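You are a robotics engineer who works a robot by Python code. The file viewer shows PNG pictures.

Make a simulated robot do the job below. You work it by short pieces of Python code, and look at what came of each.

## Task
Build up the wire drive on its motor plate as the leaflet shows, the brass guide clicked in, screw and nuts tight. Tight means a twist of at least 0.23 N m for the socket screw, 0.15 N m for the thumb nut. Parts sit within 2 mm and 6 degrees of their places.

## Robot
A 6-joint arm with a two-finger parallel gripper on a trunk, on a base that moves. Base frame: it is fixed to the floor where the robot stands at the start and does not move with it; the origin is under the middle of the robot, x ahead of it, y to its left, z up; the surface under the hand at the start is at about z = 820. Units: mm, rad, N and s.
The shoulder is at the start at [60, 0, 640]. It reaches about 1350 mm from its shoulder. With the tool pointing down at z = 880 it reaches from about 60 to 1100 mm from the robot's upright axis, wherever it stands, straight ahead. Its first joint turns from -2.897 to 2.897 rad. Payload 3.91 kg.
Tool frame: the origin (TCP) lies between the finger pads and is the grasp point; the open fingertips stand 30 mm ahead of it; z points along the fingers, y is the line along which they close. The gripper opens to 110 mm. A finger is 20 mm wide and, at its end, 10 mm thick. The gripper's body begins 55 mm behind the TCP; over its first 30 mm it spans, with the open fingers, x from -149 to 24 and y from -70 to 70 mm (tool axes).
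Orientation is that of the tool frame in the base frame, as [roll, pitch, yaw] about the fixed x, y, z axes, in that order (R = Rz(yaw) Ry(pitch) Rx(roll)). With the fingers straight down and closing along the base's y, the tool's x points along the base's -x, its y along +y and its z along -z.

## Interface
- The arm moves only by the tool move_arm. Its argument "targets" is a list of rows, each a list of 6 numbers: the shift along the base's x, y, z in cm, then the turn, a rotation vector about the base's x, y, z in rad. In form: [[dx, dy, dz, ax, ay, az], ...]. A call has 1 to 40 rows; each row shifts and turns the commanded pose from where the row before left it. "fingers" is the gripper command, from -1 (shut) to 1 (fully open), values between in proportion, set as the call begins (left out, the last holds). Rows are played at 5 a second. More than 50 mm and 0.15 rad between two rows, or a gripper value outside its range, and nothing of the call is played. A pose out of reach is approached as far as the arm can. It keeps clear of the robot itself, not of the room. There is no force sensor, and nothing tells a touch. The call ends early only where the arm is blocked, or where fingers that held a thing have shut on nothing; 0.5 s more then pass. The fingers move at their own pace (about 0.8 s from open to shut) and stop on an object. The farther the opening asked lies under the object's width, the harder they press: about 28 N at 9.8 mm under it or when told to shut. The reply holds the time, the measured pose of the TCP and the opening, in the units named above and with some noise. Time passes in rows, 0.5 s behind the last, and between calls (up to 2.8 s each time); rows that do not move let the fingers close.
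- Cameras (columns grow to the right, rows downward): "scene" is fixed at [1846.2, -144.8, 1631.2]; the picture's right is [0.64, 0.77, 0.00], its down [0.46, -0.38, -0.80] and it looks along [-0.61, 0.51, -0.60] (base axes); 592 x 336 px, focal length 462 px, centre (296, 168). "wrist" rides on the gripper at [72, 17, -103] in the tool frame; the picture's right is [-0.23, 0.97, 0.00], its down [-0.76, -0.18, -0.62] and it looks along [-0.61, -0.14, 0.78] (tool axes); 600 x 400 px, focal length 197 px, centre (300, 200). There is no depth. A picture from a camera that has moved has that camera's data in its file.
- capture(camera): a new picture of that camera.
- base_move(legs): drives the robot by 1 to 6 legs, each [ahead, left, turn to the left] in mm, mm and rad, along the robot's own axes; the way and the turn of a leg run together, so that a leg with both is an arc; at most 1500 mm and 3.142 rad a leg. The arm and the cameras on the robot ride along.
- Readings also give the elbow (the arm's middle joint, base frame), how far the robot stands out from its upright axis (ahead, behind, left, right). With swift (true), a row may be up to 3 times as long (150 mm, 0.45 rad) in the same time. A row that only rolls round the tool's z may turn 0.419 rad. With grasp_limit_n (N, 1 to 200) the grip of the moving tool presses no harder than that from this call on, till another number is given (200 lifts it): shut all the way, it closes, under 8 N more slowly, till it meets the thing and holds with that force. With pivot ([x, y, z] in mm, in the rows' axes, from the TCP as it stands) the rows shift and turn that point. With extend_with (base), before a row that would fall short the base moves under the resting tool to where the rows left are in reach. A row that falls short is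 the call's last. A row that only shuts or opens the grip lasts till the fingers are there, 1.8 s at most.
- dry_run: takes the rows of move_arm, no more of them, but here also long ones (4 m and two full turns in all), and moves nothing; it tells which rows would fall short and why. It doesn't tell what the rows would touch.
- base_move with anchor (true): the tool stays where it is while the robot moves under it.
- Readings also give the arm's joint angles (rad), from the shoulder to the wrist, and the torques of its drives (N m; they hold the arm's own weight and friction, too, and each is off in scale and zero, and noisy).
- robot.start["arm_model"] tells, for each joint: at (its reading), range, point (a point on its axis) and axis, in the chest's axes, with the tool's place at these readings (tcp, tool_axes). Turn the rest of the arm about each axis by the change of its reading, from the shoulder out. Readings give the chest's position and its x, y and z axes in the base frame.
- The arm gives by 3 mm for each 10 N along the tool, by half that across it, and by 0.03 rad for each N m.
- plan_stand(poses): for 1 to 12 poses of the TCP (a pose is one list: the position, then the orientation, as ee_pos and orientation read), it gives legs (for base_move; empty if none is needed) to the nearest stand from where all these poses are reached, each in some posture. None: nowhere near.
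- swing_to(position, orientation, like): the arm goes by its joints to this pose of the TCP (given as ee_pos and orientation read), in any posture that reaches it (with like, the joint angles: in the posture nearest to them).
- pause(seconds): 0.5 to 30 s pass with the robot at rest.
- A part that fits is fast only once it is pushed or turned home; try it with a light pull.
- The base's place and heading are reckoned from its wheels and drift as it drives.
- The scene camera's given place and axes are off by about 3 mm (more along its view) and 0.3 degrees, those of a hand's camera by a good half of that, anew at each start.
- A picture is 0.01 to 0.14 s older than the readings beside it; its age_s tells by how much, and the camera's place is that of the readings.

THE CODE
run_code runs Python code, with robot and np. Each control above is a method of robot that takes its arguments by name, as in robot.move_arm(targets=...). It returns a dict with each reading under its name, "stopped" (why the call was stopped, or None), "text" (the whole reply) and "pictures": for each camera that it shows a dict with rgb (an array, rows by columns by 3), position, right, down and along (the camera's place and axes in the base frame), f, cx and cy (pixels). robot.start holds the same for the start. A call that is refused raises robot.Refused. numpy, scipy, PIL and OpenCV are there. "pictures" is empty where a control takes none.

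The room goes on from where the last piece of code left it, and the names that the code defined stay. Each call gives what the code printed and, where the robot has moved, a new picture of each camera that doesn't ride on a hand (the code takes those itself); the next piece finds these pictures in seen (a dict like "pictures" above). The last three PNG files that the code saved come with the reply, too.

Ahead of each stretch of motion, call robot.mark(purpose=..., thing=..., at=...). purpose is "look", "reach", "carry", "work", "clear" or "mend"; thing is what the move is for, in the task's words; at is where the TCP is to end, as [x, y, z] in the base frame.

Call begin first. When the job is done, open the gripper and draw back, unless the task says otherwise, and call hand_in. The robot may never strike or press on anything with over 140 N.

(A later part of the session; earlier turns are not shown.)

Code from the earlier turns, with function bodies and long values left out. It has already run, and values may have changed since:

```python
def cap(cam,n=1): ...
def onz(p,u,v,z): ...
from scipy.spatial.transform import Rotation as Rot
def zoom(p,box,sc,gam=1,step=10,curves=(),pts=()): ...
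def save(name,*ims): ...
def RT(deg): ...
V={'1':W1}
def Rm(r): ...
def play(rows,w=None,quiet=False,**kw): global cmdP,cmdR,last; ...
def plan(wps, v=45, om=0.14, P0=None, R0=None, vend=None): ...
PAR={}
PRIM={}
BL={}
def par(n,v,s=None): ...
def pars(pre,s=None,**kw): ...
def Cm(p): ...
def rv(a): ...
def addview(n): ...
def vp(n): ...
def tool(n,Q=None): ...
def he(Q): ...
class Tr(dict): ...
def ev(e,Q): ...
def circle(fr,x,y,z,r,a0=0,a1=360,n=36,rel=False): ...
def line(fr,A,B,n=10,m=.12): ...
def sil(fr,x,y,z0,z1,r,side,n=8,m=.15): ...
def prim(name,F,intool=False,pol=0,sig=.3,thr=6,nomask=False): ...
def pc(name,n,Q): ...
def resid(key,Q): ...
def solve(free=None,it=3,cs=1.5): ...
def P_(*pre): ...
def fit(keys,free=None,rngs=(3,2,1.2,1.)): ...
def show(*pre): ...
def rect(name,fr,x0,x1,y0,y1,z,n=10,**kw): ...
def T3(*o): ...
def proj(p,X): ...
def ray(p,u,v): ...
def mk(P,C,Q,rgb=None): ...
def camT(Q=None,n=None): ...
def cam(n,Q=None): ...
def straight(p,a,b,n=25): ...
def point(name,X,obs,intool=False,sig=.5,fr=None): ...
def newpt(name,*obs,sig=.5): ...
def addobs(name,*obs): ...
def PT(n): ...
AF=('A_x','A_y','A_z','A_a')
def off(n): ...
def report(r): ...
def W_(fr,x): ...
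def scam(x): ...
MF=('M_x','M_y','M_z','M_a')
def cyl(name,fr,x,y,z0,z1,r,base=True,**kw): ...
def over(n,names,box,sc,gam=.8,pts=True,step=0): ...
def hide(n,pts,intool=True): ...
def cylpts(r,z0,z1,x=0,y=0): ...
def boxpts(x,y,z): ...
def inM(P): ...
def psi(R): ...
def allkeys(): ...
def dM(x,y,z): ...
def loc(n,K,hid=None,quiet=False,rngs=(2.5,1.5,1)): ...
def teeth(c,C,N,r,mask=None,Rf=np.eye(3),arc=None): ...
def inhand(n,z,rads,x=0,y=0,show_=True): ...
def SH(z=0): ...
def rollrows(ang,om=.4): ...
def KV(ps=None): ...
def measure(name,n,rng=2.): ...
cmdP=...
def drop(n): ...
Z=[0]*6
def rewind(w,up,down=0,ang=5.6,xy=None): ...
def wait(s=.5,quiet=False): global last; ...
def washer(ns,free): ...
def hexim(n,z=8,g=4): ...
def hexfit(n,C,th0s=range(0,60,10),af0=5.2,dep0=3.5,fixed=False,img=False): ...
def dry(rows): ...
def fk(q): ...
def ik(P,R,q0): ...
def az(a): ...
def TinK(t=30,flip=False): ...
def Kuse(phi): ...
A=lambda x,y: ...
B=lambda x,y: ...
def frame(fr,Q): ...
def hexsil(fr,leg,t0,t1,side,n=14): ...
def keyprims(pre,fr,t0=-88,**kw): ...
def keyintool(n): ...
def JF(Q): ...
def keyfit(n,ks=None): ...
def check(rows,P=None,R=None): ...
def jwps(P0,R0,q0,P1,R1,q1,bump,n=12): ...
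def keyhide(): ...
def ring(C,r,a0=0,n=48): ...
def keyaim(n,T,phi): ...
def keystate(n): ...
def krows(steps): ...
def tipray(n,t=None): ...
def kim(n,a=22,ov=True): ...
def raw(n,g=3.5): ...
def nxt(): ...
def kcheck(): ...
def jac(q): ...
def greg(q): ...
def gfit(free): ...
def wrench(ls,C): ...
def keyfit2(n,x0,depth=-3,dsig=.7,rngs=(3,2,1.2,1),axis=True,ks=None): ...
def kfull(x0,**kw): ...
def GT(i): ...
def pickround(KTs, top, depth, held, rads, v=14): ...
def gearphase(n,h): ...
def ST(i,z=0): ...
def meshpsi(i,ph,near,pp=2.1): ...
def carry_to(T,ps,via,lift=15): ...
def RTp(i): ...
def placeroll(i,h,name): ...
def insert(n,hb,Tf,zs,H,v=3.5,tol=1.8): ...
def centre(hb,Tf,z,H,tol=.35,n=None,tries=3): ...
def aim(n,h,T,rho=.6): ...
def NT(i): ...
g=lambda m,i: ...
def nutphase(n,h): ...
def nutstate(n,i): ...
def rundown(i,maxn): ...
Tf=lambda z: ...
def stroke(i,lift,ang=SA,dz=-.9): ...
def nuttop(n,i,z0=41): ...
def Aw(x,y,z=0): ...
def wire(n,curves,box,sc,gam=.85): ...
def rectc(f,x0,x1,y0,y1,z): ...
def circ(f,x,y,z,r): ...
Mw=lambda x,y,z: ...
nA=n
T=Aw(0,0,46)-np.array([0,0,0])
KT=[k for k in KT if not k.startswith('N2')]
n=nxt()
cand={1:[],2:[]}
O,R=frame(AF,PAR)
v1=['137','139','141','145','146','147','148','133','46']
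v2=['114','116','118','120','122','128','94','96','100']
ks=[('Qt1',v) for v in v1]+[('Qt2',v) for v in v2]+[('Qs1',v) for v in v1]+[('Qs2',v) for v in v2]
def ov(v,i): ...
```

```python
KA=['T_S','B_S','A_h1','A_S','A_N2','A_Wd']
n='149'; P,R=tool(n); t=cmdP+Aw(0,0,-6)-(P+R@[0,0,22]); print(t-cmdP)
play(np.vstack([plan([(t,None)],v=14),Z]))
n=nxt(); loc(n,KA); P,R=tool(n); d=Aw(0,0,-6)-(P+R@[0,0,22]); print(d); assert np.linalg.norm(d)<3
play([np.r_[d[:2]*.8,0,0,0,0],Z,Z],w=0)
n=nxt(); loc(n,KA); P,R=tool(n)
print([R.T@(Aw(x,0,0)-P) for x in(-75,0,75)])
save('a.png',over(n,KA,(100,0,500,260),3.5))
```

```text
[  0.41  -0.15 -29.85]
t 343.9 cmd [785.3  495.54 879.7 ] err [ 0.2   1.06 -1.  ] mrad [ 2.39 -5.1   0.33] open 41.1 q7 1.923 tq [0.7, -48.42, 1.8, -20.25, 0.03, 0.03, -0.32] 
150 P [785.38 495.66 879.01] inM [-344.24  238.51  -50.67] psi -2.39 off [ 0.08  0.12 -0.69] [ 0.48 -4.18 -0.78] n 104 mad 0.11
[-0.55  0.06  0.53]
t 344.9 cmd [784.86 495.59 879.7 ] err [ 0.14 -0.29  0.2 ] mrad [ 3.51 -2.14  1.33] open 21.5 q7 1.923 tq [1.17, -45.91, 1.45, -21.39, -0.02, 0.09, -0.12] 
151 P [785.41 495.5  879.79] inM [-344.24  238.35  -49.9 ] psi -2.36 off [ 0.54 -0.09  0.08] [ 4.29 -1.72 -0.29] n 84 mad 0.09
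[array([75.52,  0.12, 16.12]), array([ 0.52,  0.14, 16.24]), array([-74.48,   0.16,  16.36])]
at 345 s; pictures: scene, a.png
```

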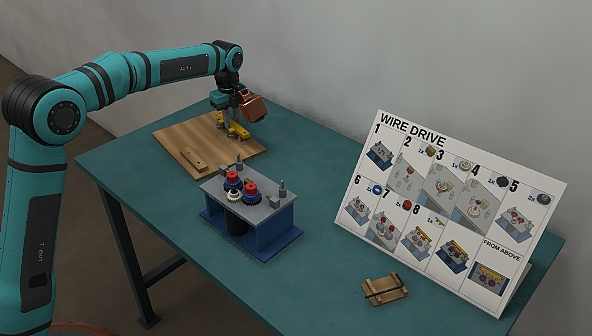

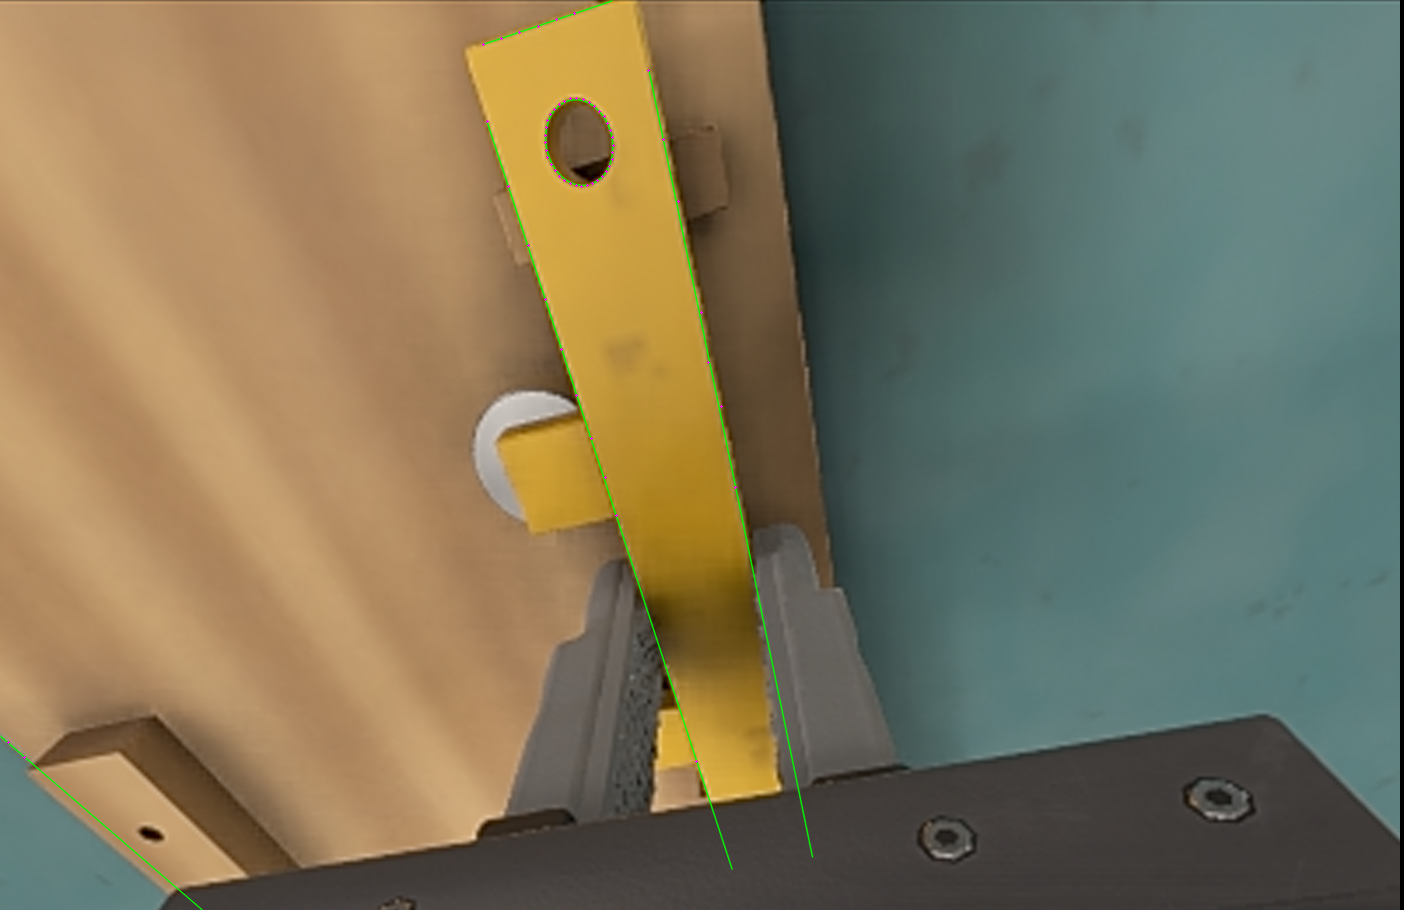

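```python
pB0=V[n]
hB=np.array([.52,.14,16.24])
Rt=RT(PAR['M_a'])
T=Mw(0,37.58,63)-Rt@hB-np.array([.1,-.1,-.6])
robot.mark(purpose='carry',thing='yellow pressure arm',at=(Mw(0,37.58,35.5)-Rt@hB).tolist())
carry_to(T,PAR['M_a'],[(cmdP+[12,-6,55],.1),([935,412,1042],.7),(T+[-8,3,32],1)],lift=18)
HB=[boxpts((-90,90),(-13,13),(14,30))]+[cylpts(17,16,44,x,-21) for x in(-32,32)]
KB=['B_S','MeN','MeS','MeW']+P_('Xw')
n=nxt(); loc(n,KB,HB)
def GF(Q): return np.array([Q['G_x'],Q['G_y'],Q['G_z']]),Rot.from_rotvec(np.array([Q['G_a'],Q['G_b'],Q['G_c']])/1e3).as_matrix()
print([k for k in PAR if k.startswith('G_')],[k for k in PRIM if k.startswith('Y_')])
save('a.png',over(n,KB,(0,0,600,300),3))
```

```text
t 349.0 cmd [1152.57  339.58 1009.53] err [ 0.13  0.22 -0.03] mrad [-4.81  1.42 -3.31] open 21.5 q7 1.248 tq [0.47, -30.72, 2.04, -23.08, 0.1, -0.18, -0.39] 
152 P [1153.09  339.56 1008.4 ] inM [ 0.95 37.47 78.71] psi 7.15 off [ 0.52 -0.02 -1.13] [-3.09  2.12 -1.06] n 127 mad 0.08
['G_z', 'G_r', 'G_h'] []
at 349 s; pictures: scene, a.png
```

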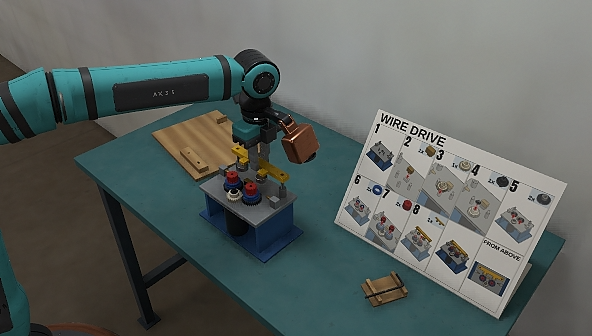

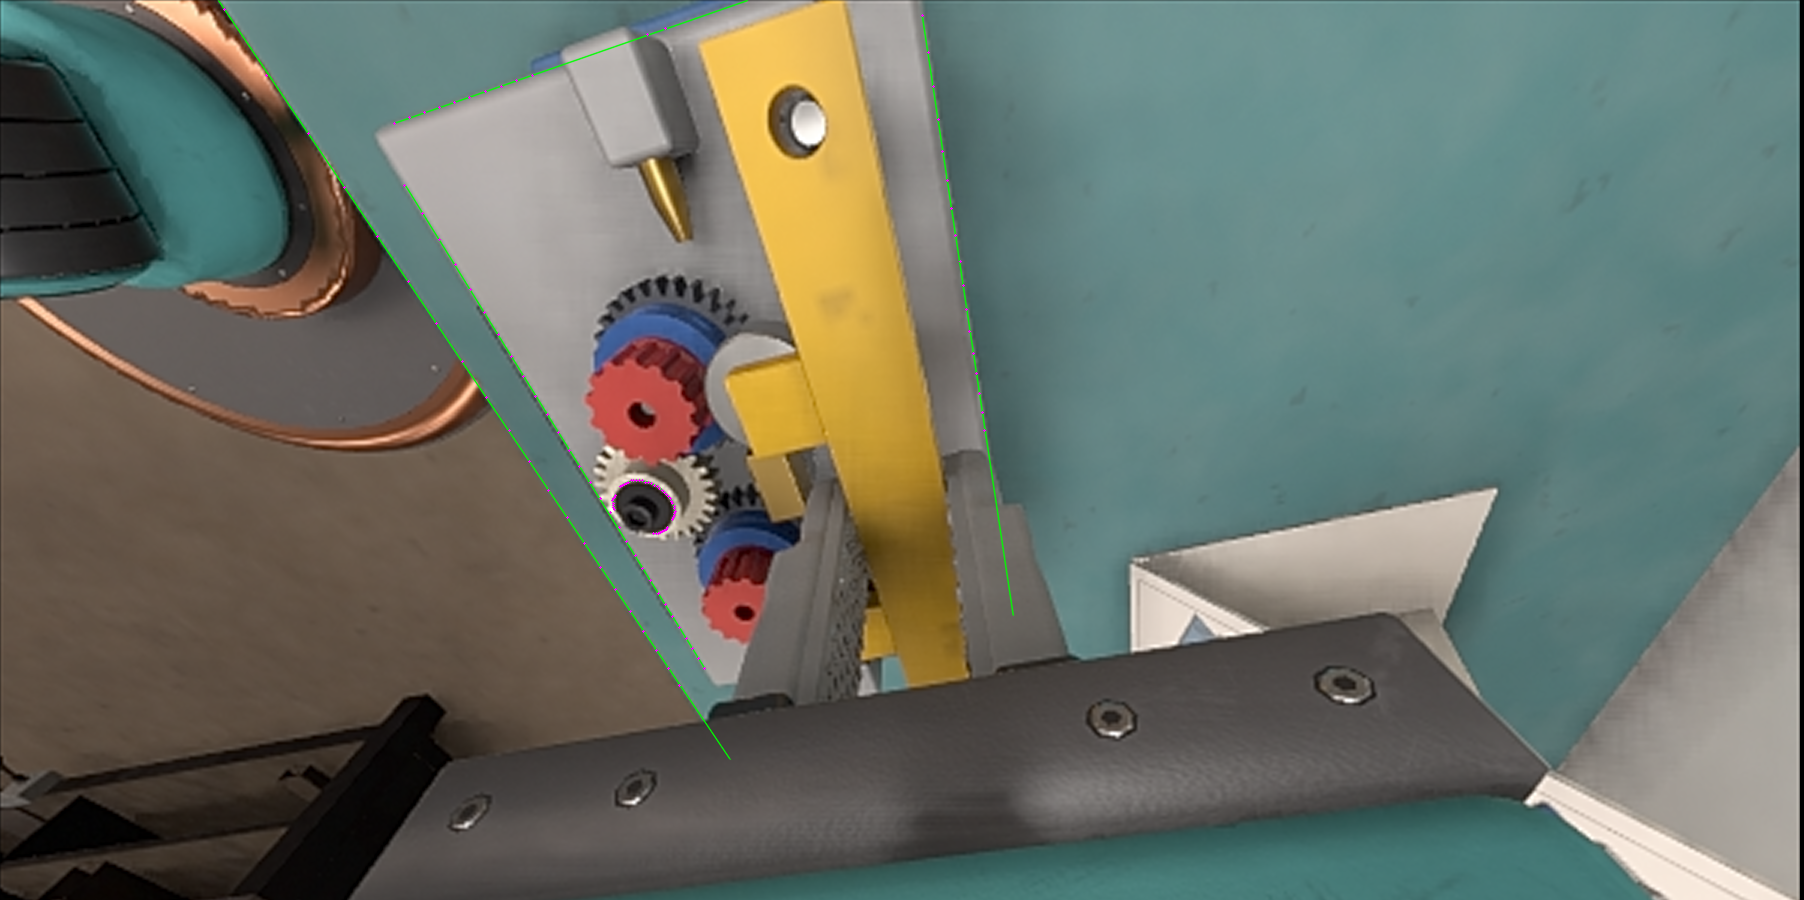

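```python
def YF(Q): return np.array([Q['YY_x'],Q['YY_y'],Q['YY_z']]),Rot.from_rotvec(np.array([Q['YY_a'],Q['YY_b'],Q['YY_c']])/1e3).as_matrix()
pars('YY_',x=(.52,1),y=(.14,.4),z=(16.24,.15),a=(0,3),b=(1.6,4),c=(0,5))
prim('YYh',circle(YF,'A_d',0,0,'A_h',n=36),intool=True,nomask=True,thr=8)
prim('YYs',line(YF,(86,'-A_W',0),(12,'-A_W',0),24,.02),intool=True,nomask=True,thr=8)
prim('YYn',line(YF,(86,'A_W',0),(12,'A_W',0),24,.02),intool=True,nomask=True,thr=8)
prim('YYe',line(YF,('A_L','-A_W',0),('A_L',5,0),8),intool=True,nomask=True,thr=8)
prim('Qp',circle(MF,'q_x1','q_y1','q_z','q_r',150,390,n=20),nomask=True,thr=10)
prim('Nh1',circle(MF,'-m_dx','m_dy',40.6,'N_h',n=16),thr=6); prim('Nh2',circle(MF,'m_dx','m_dy',40.6,'N_h',n=16),thr=6)
KB=['B_S','MeN','MeS','MeW','Nh1','Nh2']+P_('Xw'); KY=['YYh','YYs','YYn','YYe']
def bar(n,quiet=False):
    fit([(k,n) for k in KY],free=['YY_'+c for c in 'xyzbc'],rngs=(1.5,1))
    for k in KY: BL.pop((k,n),0)
    P,R=tool(n); O,Ry=YF(PAR); H=[inM(P+R@(O+Ry@[s*74.95,0,12])) for s in(1,-1)]
    e=[H[0]-[-74.9,37.6,0],H[1]-[74.9,37.55,0]]
    print(n,'bar in hand',[round(PAR['YY_'+c],2) for c in 'xyzbc'],'left',e[0],'right',e[1]); return e
bar('151')
n='152'; e=bar(n)
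fit([(k,n) for k in KB+['Qp']],free=vp(n),rngs=(1.5,1)); print(off(n)); e=bar(n)
for k in KB+['Qp']:
    if (k,n) in BL: r=resid((k,n),PAR); print(k,len(r),'%.2f %.2f'%(np.median(r),r.std()))
s=cap('scene',12)
save('a.png',over(n,KY+['Qp'],(235,0,305,70),10),over(n,KY,(220,0,350,240),4),zoom(s,(215,140,305,215),8,.9,0))
```

```text
151 bar in hand [np.float64(0.51), np.float64(0.3), np.float64(16.17), np.float64(3.52), np.float64(-1.91)] left [-343.7   213.58  -77.92] right [-345.64  188.97  -78.22]
152 bar in hand [np.float64(0.53), np.float64(0.03), np.float64(16.37), np.float64(-3.76), np.float64(-0.48)] left [ 0.34 -0.14 50.25] right [ 0.44 -0.17 50.44]
(array([ 0.44,  0.02, -1.16]), array([-3.27,  1.47, -0.95]))
152 bar in hand [np.float64(0.53), np.float64(0.03), np.float64(16.37), np.float64(-3.78), np.float64(-0.45)] left [ 0.28 -0.1  50.17] right [ 0.38 -0.13 50.46]
B_S 20 0.08 0.20
MeN 17 0.01 0.10
MeS 30 -0.03 0.16
MeW 12 0.04 0.13
Nh1 15 0.03 0.12
Nh2 3 -0.15 0.03
Xw0 30 0.04 0.12
Xw1 8 0.08 0.12
Xw2 8 0.05 0.05
Qp 20 -0.00 0.14
at 349 s; pictures: a.png
```

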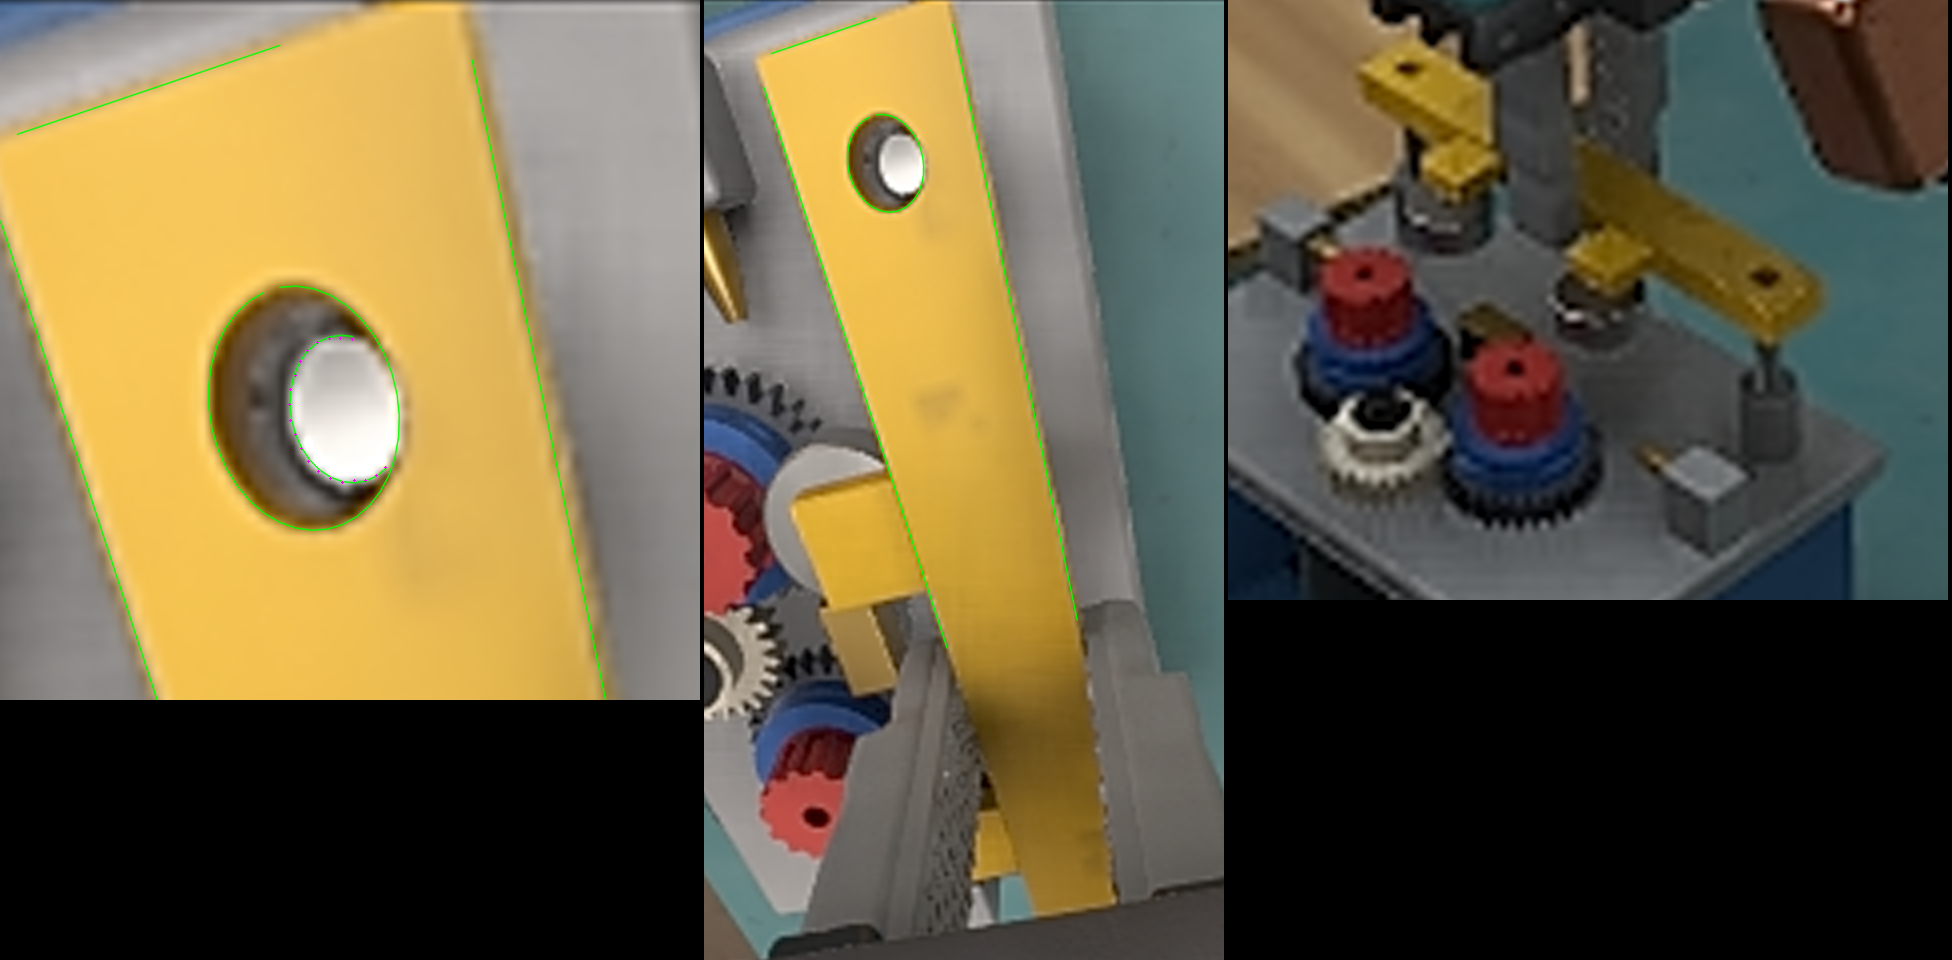

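```python
play(plan([(cmdP+dM(-.25,.1,-2),None),(cmdP+dM(-.25,.1,-8.3),None)],v=3))
n=nxt(); loc(n,KB+['Qp'],HB); e=bar(n); wrench([last],Mw(0,37.6,45))
s=cap('scene',12)
save('a.png',over(n,KY+['Qp'],(235,0,305,70),10),over(n,KY,(220,0,350,240),4),zoom(s,(215,140,305,215),8,.9,0))
```

```text
t 350.1 cmd [1152.3   339.64 1001.23] err [ 0.2   0.06 -1.23] mrad [-4.81  1.42 -3.31] open 21.5 q7 1.248 tq [-0.14, -30.45, 2.25, -22.06, 0.02, -0.26, -0.31] 
153 P [1152.56  339.73 1000.32] inM [ 0.45 37.7  70.64] psi 7.15 off [ 0.26  0.08 -0.9 ] [-3.73  1.16 -1.12] n 164 mad 0.09
153 bar in hand [np.float64(0.52), np.float64(0.08), np.float64(16.33), np.float64(-2.0), np.float64(-0.6)] left [-0.14  0.12 42.28] right [-0.04  0.09 42.33]
350.1 dt [-0.8  -1.57 -0.71 -0.11 -0.17  0.03] wrench [-0.17  0.3   1.74  0.03 -0.11 -0.03] +- [0.88 1.06 1.12 0.19 0.18 0.07]
at 350 s; pictures: scene, a.png
```

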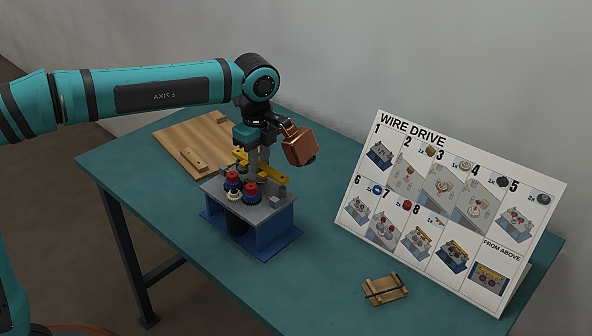

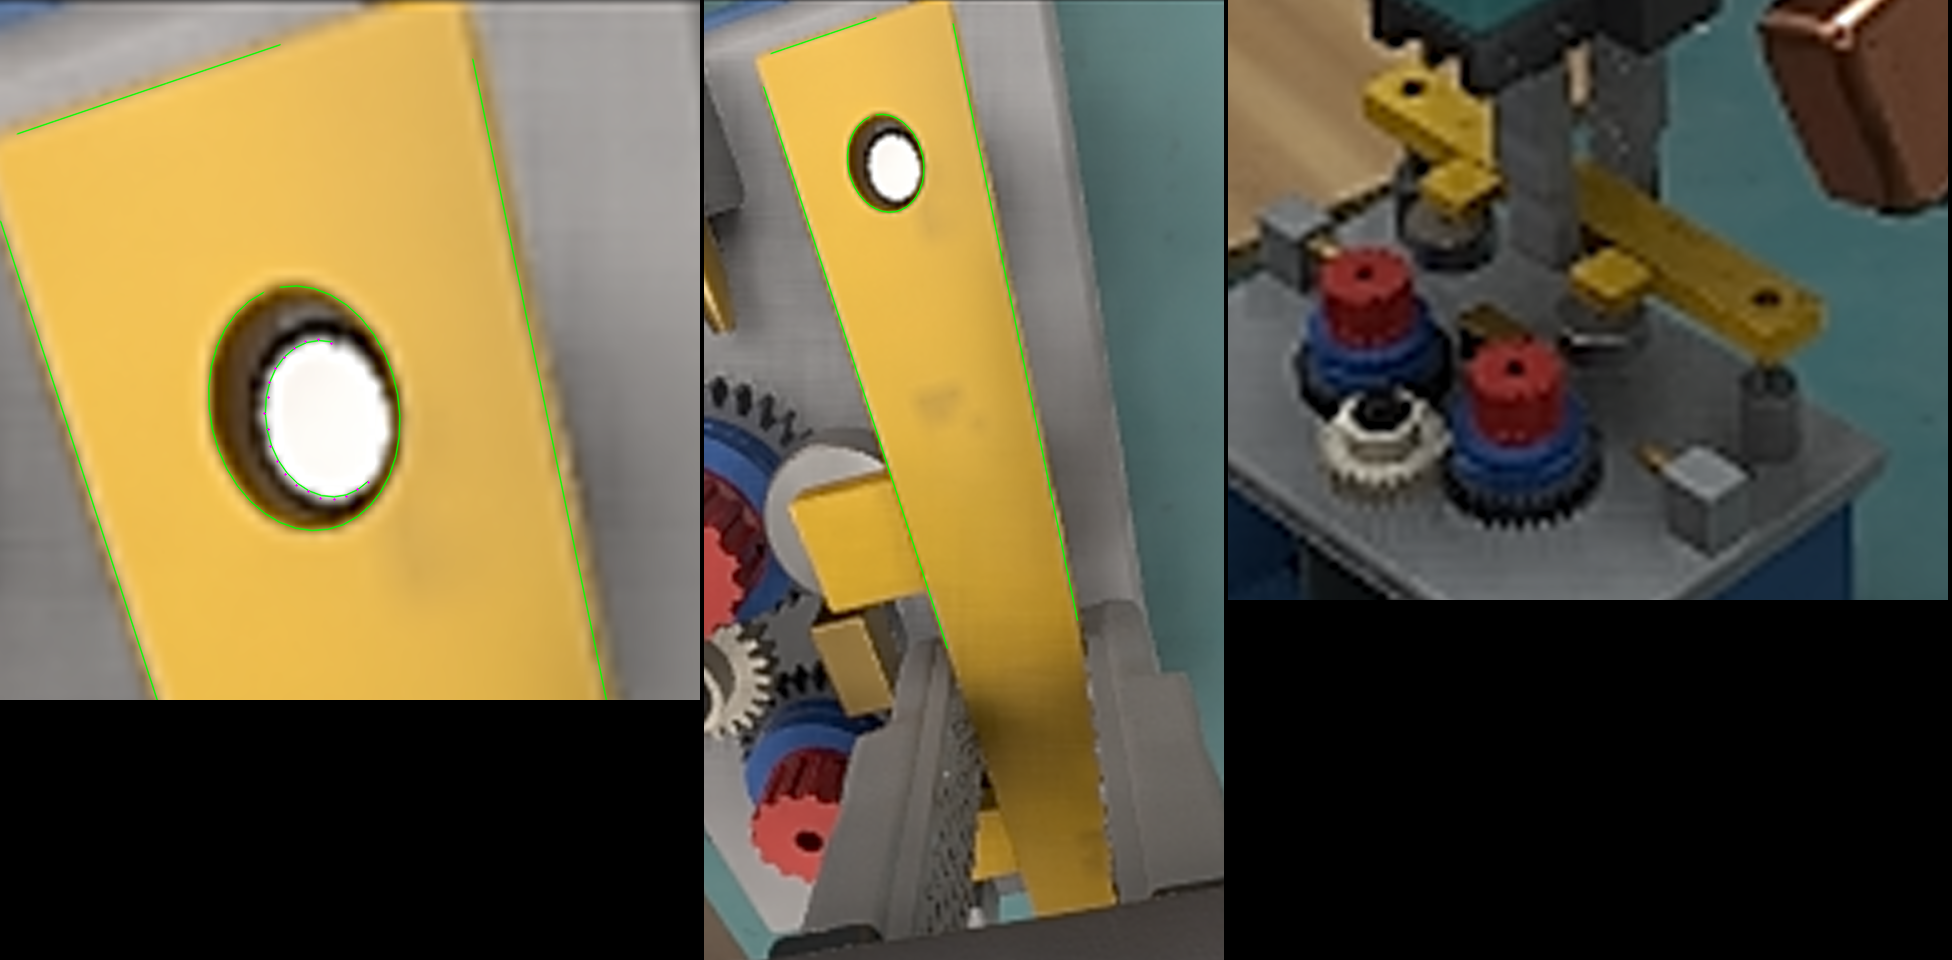

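```python
play(plan([(cmdP+dM(0,.15,-14),None)],v=4))
n=nxt(); loc(n,KB,HB); e=bar(n); wrench([last],Mw(0,37.6,30))
if max(e[0][2],e[1][2])<29.6:
    play(plan([(cmdP+dM(0,0,-7),None)],v=2.5))
    n=nxt(); loc(n,KB,HB); e=bar(n); wrench([last],Mw(0,37.6,30))
s=cap('scene',12)
save('a.png',over(n,KY+['Qp'],(235,0,305,70),8),over(n,KY,(170,0,350,240),4),zoom(s,(215,140,305,215),8,.9,0))
```

```text
t 351.9 cmd [1152.29  339.79  987.23] err [ 0.31  0.11 -1.33] mrad [-4.93  2.4  -0.31] open 21.5 q7 1.248 tq [0.0, -30.15, 1.95, -21.65, 0.24, -0.05, -0.33] 
154 P [1152.47  339.76  986.04] inM [ 0.36 37.75 56.35] psi 7.21 off [ 0.19 -0.03 -1.19] [-4.09  1.76 -0.01] n 138 mad 0.07
154 bar in hand [np.float64(0.46), np.float64(0.16), np.float64(16.2), np.float64(3.71), np.float64(-0.4)] left [-0.26  0.17 28.6 ] right [-0.16  0.28 27.71]
351.9 dt [-0.66 -1.3  -0.46  0.11  0.04  0.01] wrench [-0.77 -0.28  1.37  0.02 -0.04 -0.01] +- [0.88 1.06 1.12 0.19 0.18 0.07]
t 352.9 cmd [1152.29  339.79  980.23] err [ 0.01 -0.39  1.87] mrad [-0.34 -2.06 -3.32] open 21.5 q7 1.25 tq [0.67, -29.38, 1.06, -20.96, 0.15, -0.21, -0.38] 
155 P [1152.77  339.76  981.31] inM [ 0.66 37.71 51.63] psi 7.17 off [ 0.49 -0.03  1.09] [-1.71 -2.27 -0.79] n 134 mad 0.07
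155 bar in hand [np.float64(0.44), np.float64(0.29), np.float64(16.17), np.float64(4.47), np.float64(-2.07)] left [ 0.17  0.24 23.64] right [ 0.27  0.48 23.27]
352.9 dt [ 0.01 -0.57  0.19  0.02 -0.12 -0.04] wrench [-0.03  0.09  0.14  0.05  0.    0.03] +- [0.89 1.07 1.12 0.19 0.18 0.07]
at 353 s; pictures: scene
```

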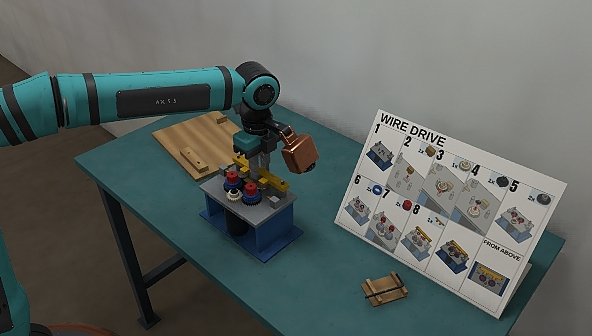

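```python
robot.mark(purpose='work',thing='yellow pressure arm',at=(cmdP+[0,0,-2.5]).tolist())
play([[0,0,-1.3,0,0,0],[0,0,-1.2,0,0,0]])
n=nxt(); loc(n,KB,HB); e=bar(n); wrench([last],Mw(0,37.6,30))
s=cap('scene',12)
save('c.png',over(n,KY+['Qp'],(235,0,305,70),8),over(n,KY,(170,0,350,240),4))
save('d.png',zoom(s,(215,140,305,215),10,.9,0))
```

```text
t 353.4 cmd [1152.29  339.79  977.73] err [ 0.01 -0.39  4.37] mrad [ 0.84 -1.91 -3.32] open 21.5 q7 1.25 tq [-0.44, -22.4, 2.38, -17.73, 0.4, -0.27, -0.3] 
156 P [1152.73  339.72  981.17] inM [ 0.61 37.67 51.49] psi 7.18 off [ 0.44 -0.08  3.45] [-0.22 -2.24 -0.61] n 135 mad 0.08
156 bar in hand [np.float64(0.43), np.float64(0.26), np.float64(16.16), np.float64(5.37), np.float64(-1.34)] left [ 0.13  0.27 23.57] right [ 0.23  0.43 23.09]
353.4 dt [-1.1   6.41  3.42  0.27 -0.18  0.04] wrench [-1.21  1.91 -7.97 -0.09 -0.01 -0.04] +- [0.89 1.07 1.12 0.19 0.18 0.07]
at 353 s; pictures: scene, c.png, d.png
```

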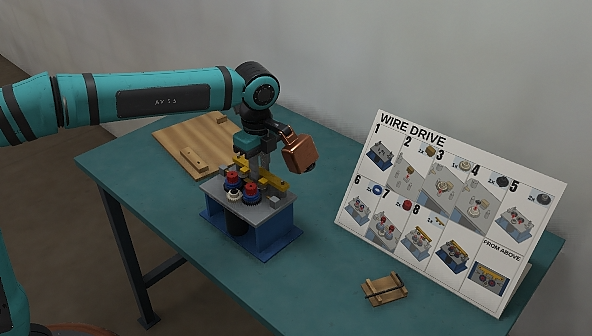

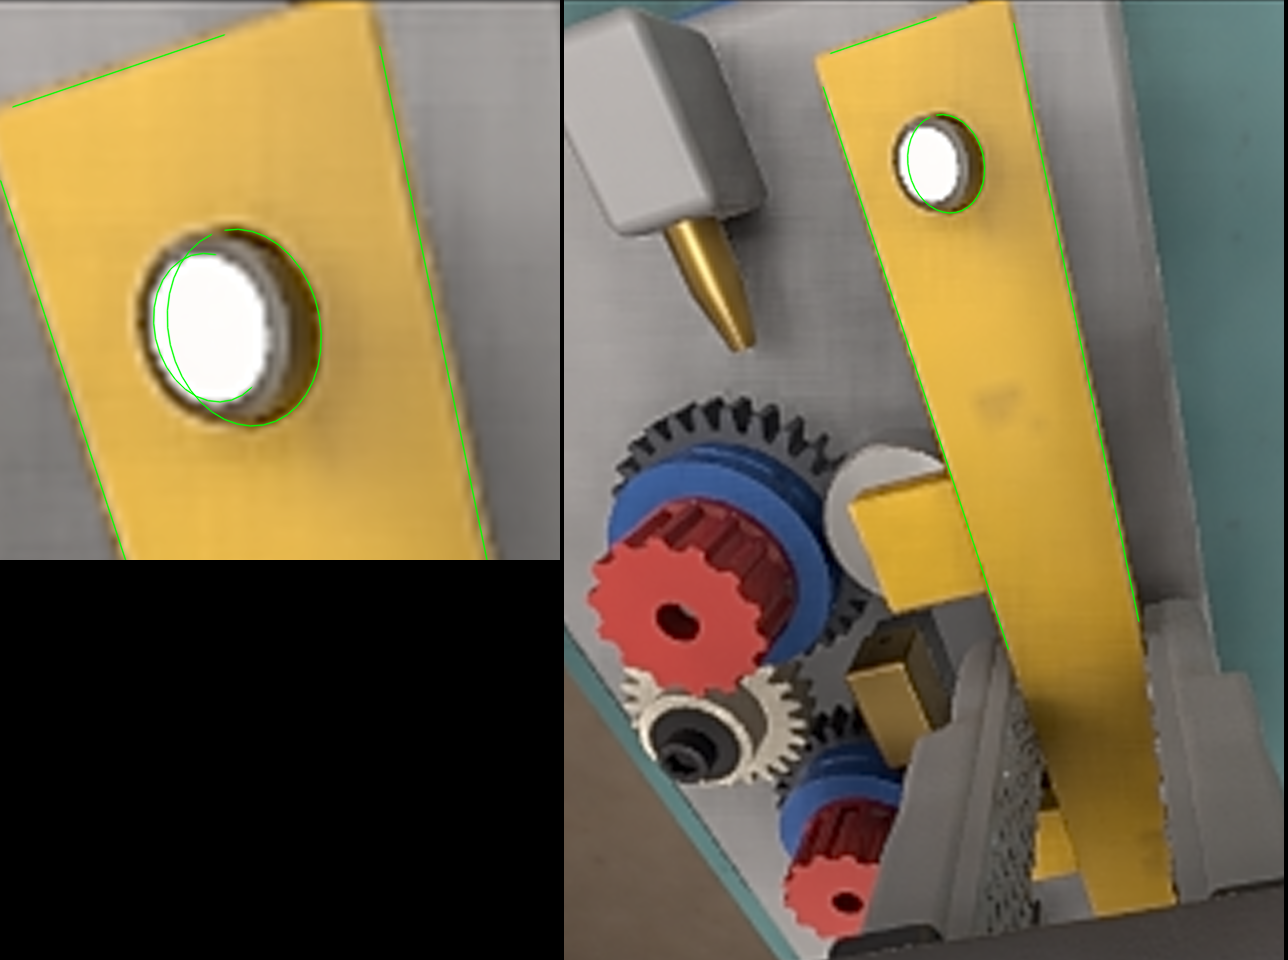

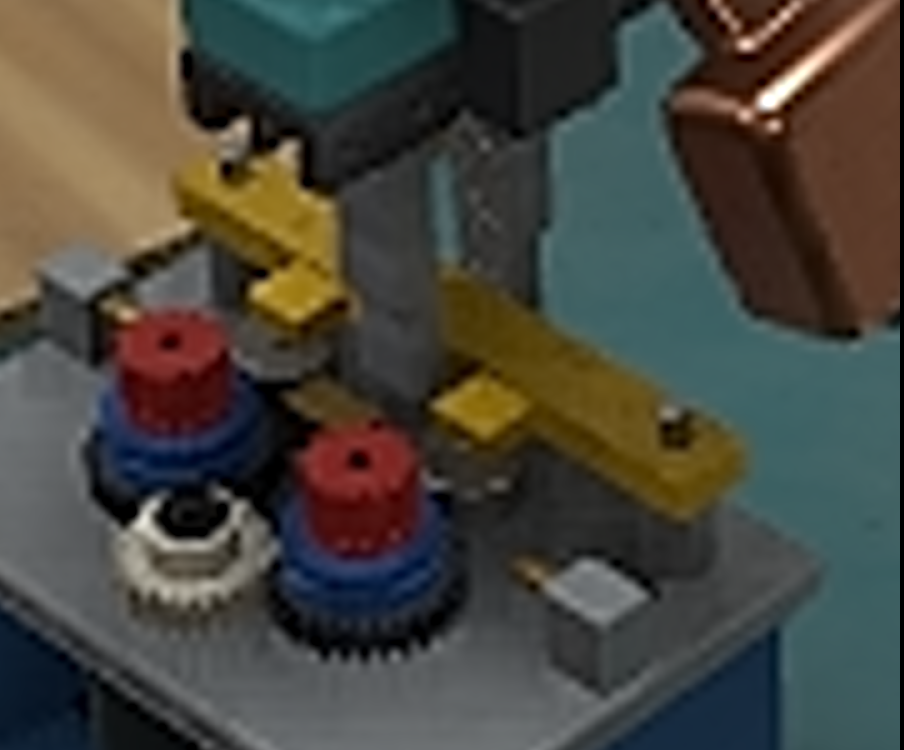

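```python
E=cmdP+dM(0,-70,135)
robot.mark(purpose='clear',thing='yellow pressure arm',at=E.tolist())
P1=cmdP+[0,0,2.5]
play(np.vstack([[0,0,2.5,0,0,0],Z,Z,plan([(P1+[0,0,42],None)],v=18,P0=P1)]),w=33)
n=nxt(); loc(n,KB); n1=n
play(np.vstack([plan([(cmdP+[0,0,20],None),(E,None)],v=35),Z]),w=110)
n=nxt(); loc(n,KB); n2=n
s=cap('scene',16)
save('e.png',zoom(V[n1],(130,0,390,240),4,.85,0),zoom(V[n2],(220,0,400,190),5,.85,0))
save('f.png',zoom(s,(195,145,310,265),8,.9,0),zoom(s,(425,230,515,305),10,1,0))
```

```text
t 355.2 cmd [1152.29  339.79 1022.23] err [-0.09 -0.69 -1.43] mrad [-0.34 -2.06 -3.32] open 32.5 q7 1.248 tq [2.42, -27.78, 2.59, -21.67, 0.2, 0.02, -0.47] 
157 P [1152.55  339.18 1020.12] inM [ 0.37 37.17 90.43] psi 7.17 off [ 0.26 -0.61 -2.11] [-0.57 -2.47 -0.8 ] n 144 mad 0.08
t 356.7 cmd [1161.13  270.35 1112.73] err [ 0.47  0.65 -0.03] mrad [ 0.59  0.07 -3.32] open 110.0 q7 1.208 tq [1.24, -22.12, 1.89, -22.49, 0.23, -0.15, -0.37] 
158 P [1161.46  270.33 1111.75] inM [  0.56 -32.27 182.07] psi 7.09 off [ 0.33 -0.03 -0.97] [ 2.01  0.23 -2.25] n 150 mad 0.16
at 357 s; pictures: scene, e.png, f.png
```

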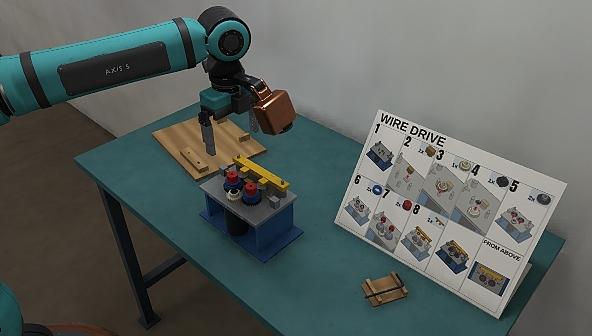

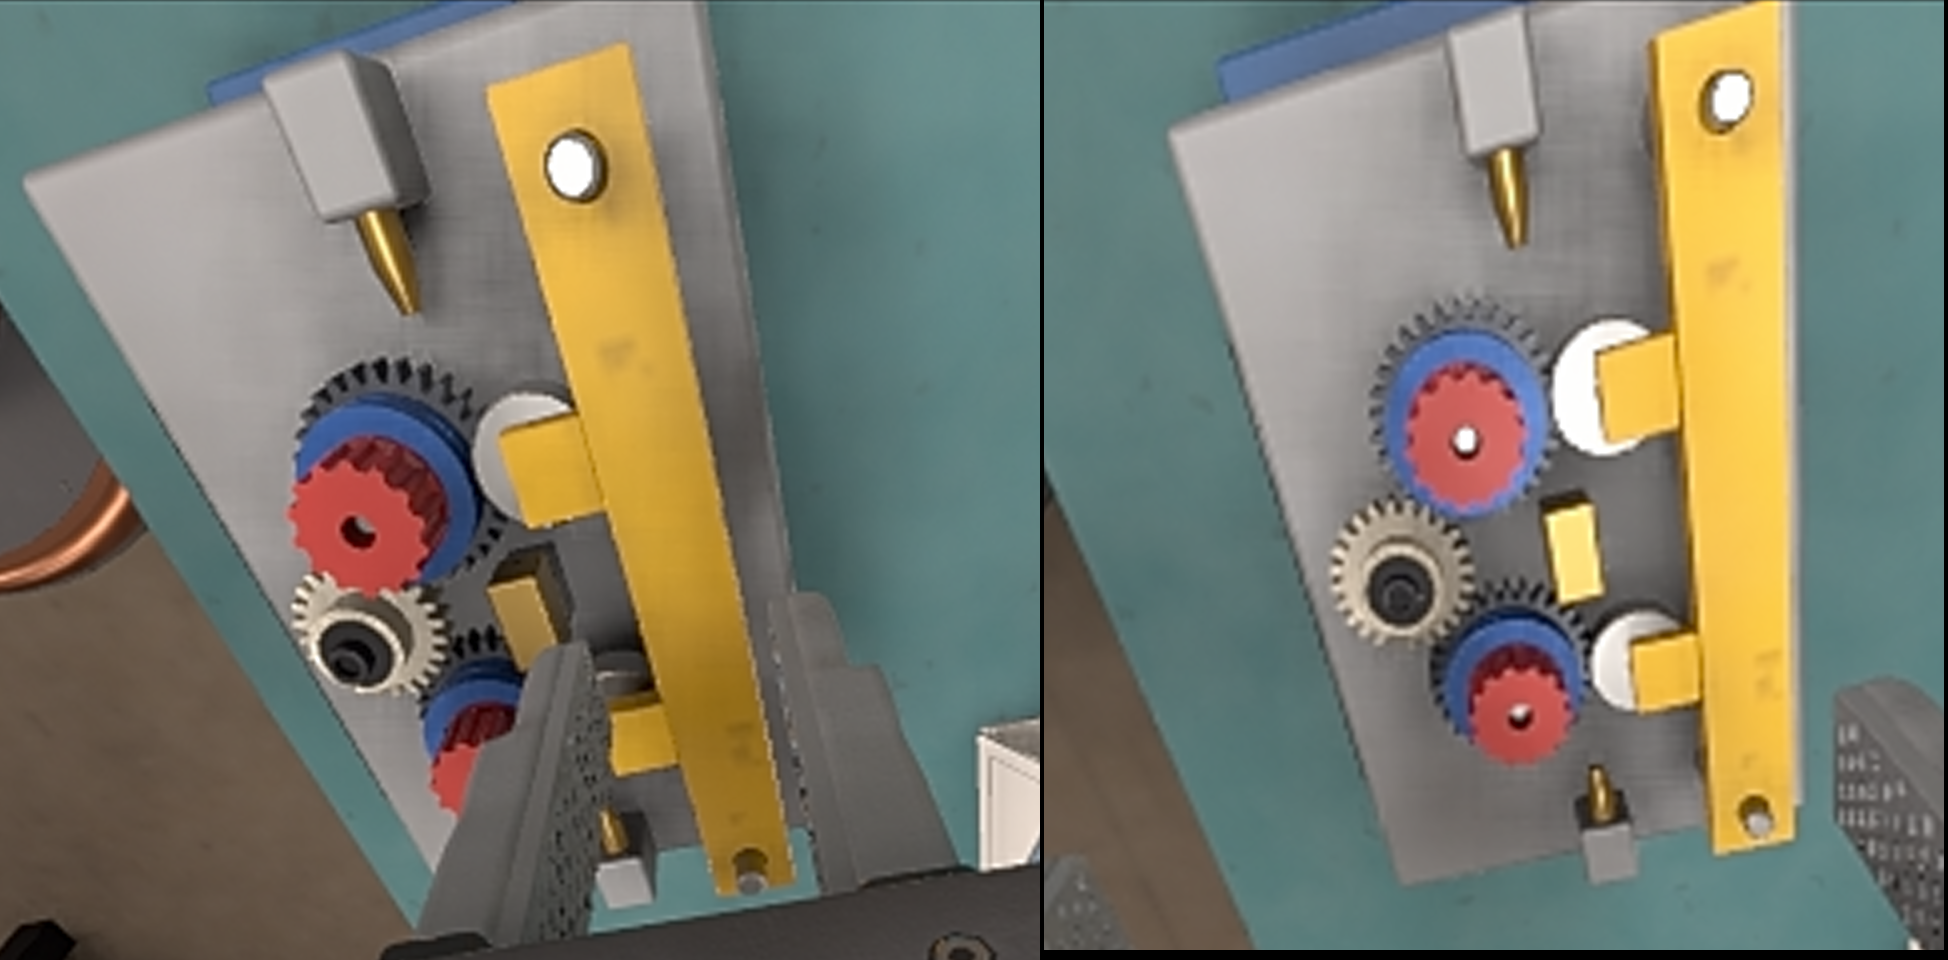

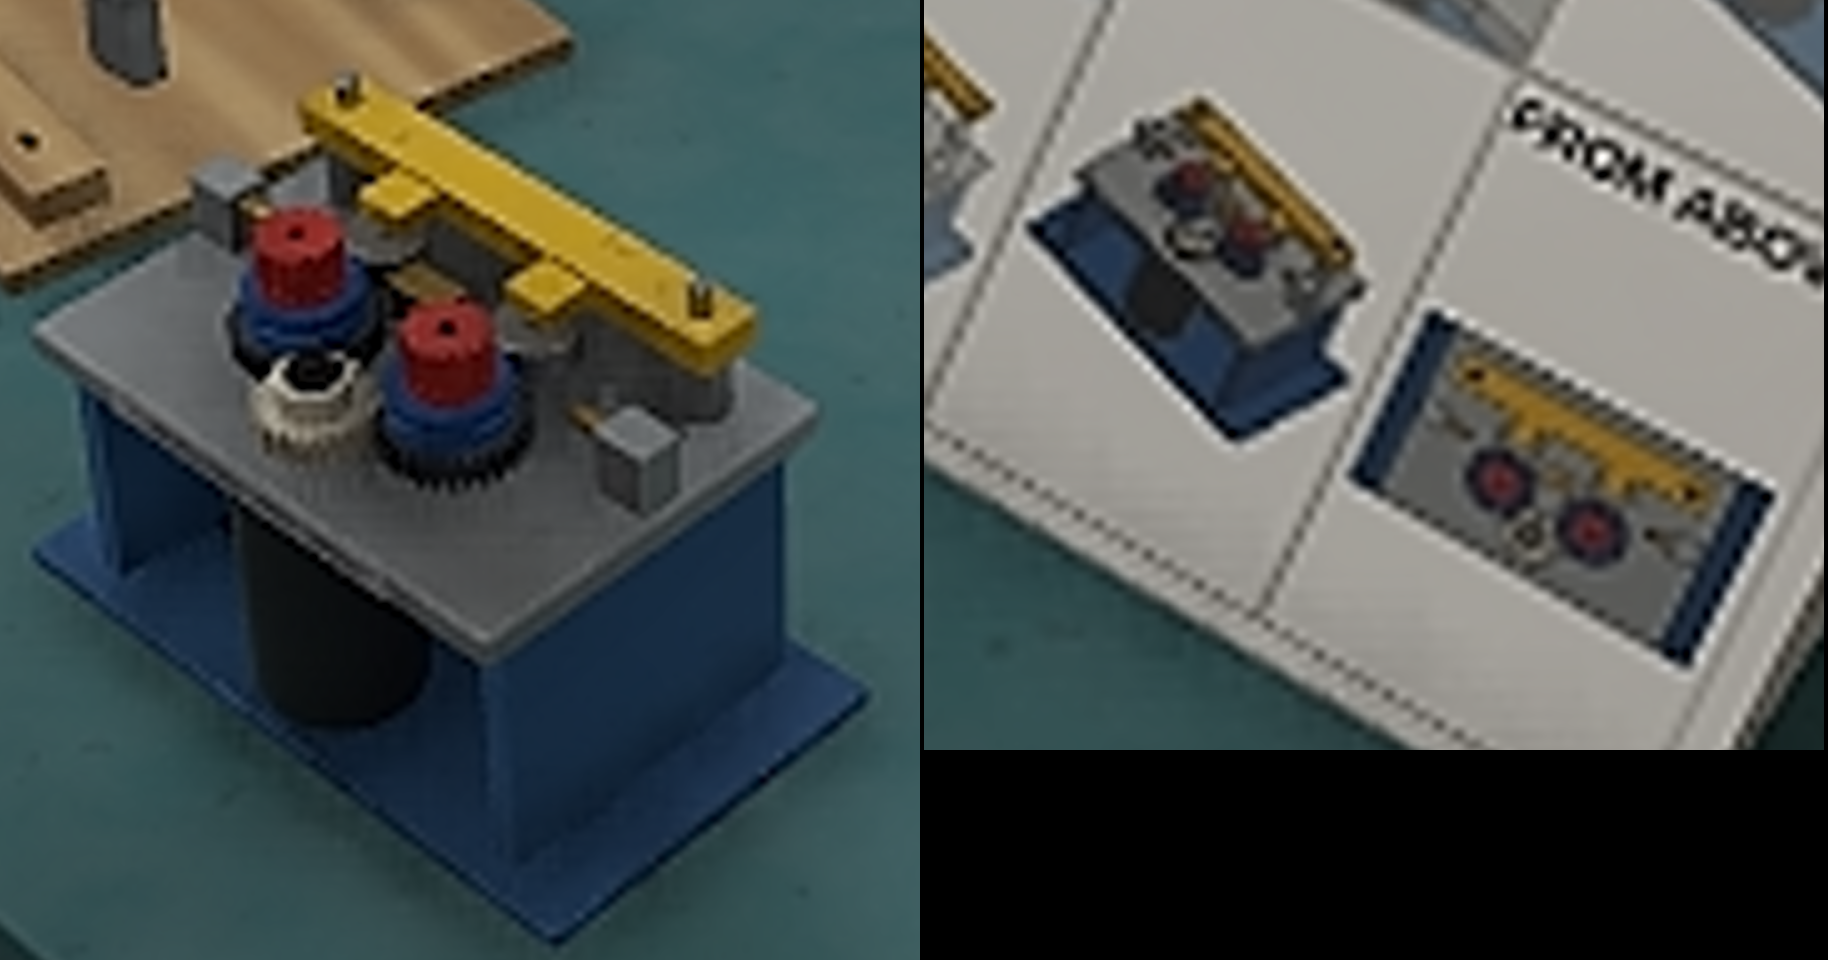

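```python
def FF(Q):
    O,R=frame(MF,Q); return O+R@np.array([Q['FB_x'],Q['FB_y'],Q['FB_z']]),R@Rot.from_rotvec(np.array([0,Q['FB_b'],Q['FB_c']])/1e3).as_matrix()
pars('FB_',x=(0,2),y=(37.6,2),z=(35.3,3),b=(0,30),c=(0,30))
prim('FBs',line(FF,(-86,'-A_W',0),(86,'-A_W',0),30,.02),thr=8); prim('FBn',line(FF,(-86,'A_W',0),(86,'A_W',0),30,.02),thr=8)
prim('FBw',line(FF,('-A_L',-11,0),('-A_L',11,0),8),thr=8); prim('FBe',line(FF,('A_L',-11,0),('A_L',11,0),8),thr=8)
fit([(k,v) for k in('FBs','FBn','FBw','FBe') for v in(n1,n2)],free=['FB_'+c for c in 'xyzbc'],rngs=(1.5,1))
print('arm',{c:round(PAR['FB_'+c],2) for c in 'xyzbc'})
print('nut L',[nuttop(v,1) for v in('154','155','156','157')]); print('nut R',[nuttop(v,2) for v in('154','155','156','158')])
for i in (1,2):
    print('gear',i,[ (v,round(np.degrees(np.angle(teeth(cam(v),ST(i,40.6),14,12.7,V[v]['mask'])@[1,-1,0]))/14,1)) for v in('148',n2)])
s0=dict(robot.start['pictures']['scene']); s0['rgb']=s0['rgb'].astype(float)
save('g.png',np.vstack([zoom(s0,(130,90,580,330),3,.9,0),zoom(s,(130,90,580,330),3,.9,0)]))
```

```text
arm {'x': np.float64(0.18), 'y': np.float64(37.87), 'z': np.float64(35.59), 'b': np.float64(-5.9), 'c': np.float64(-0.11)}
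nut L [(np.float64(40.69), np.float64(-9.8)), (np.float64(40.7), np.float64(-10.0)), (np.float64(40.68), np.float64(-10.0)), (np.float64(40.76), np.float64(-10.0))]
nut R [(np.float64(40.49), np.float64(8.4)), (np.float64(40.56), np.float64(8.6)), (np.float64(40.54), np.float64(8.5)), (np.float64(40.95), np.float64(8.5))]
gear 1 [('148', np.float64(-10.0)), ('158', np.float64(-10.4))]
gear 2 [('148', np.float64(8.6)), ('158', np.float64(8.4))]
at 357 s; pictures: g.png
```

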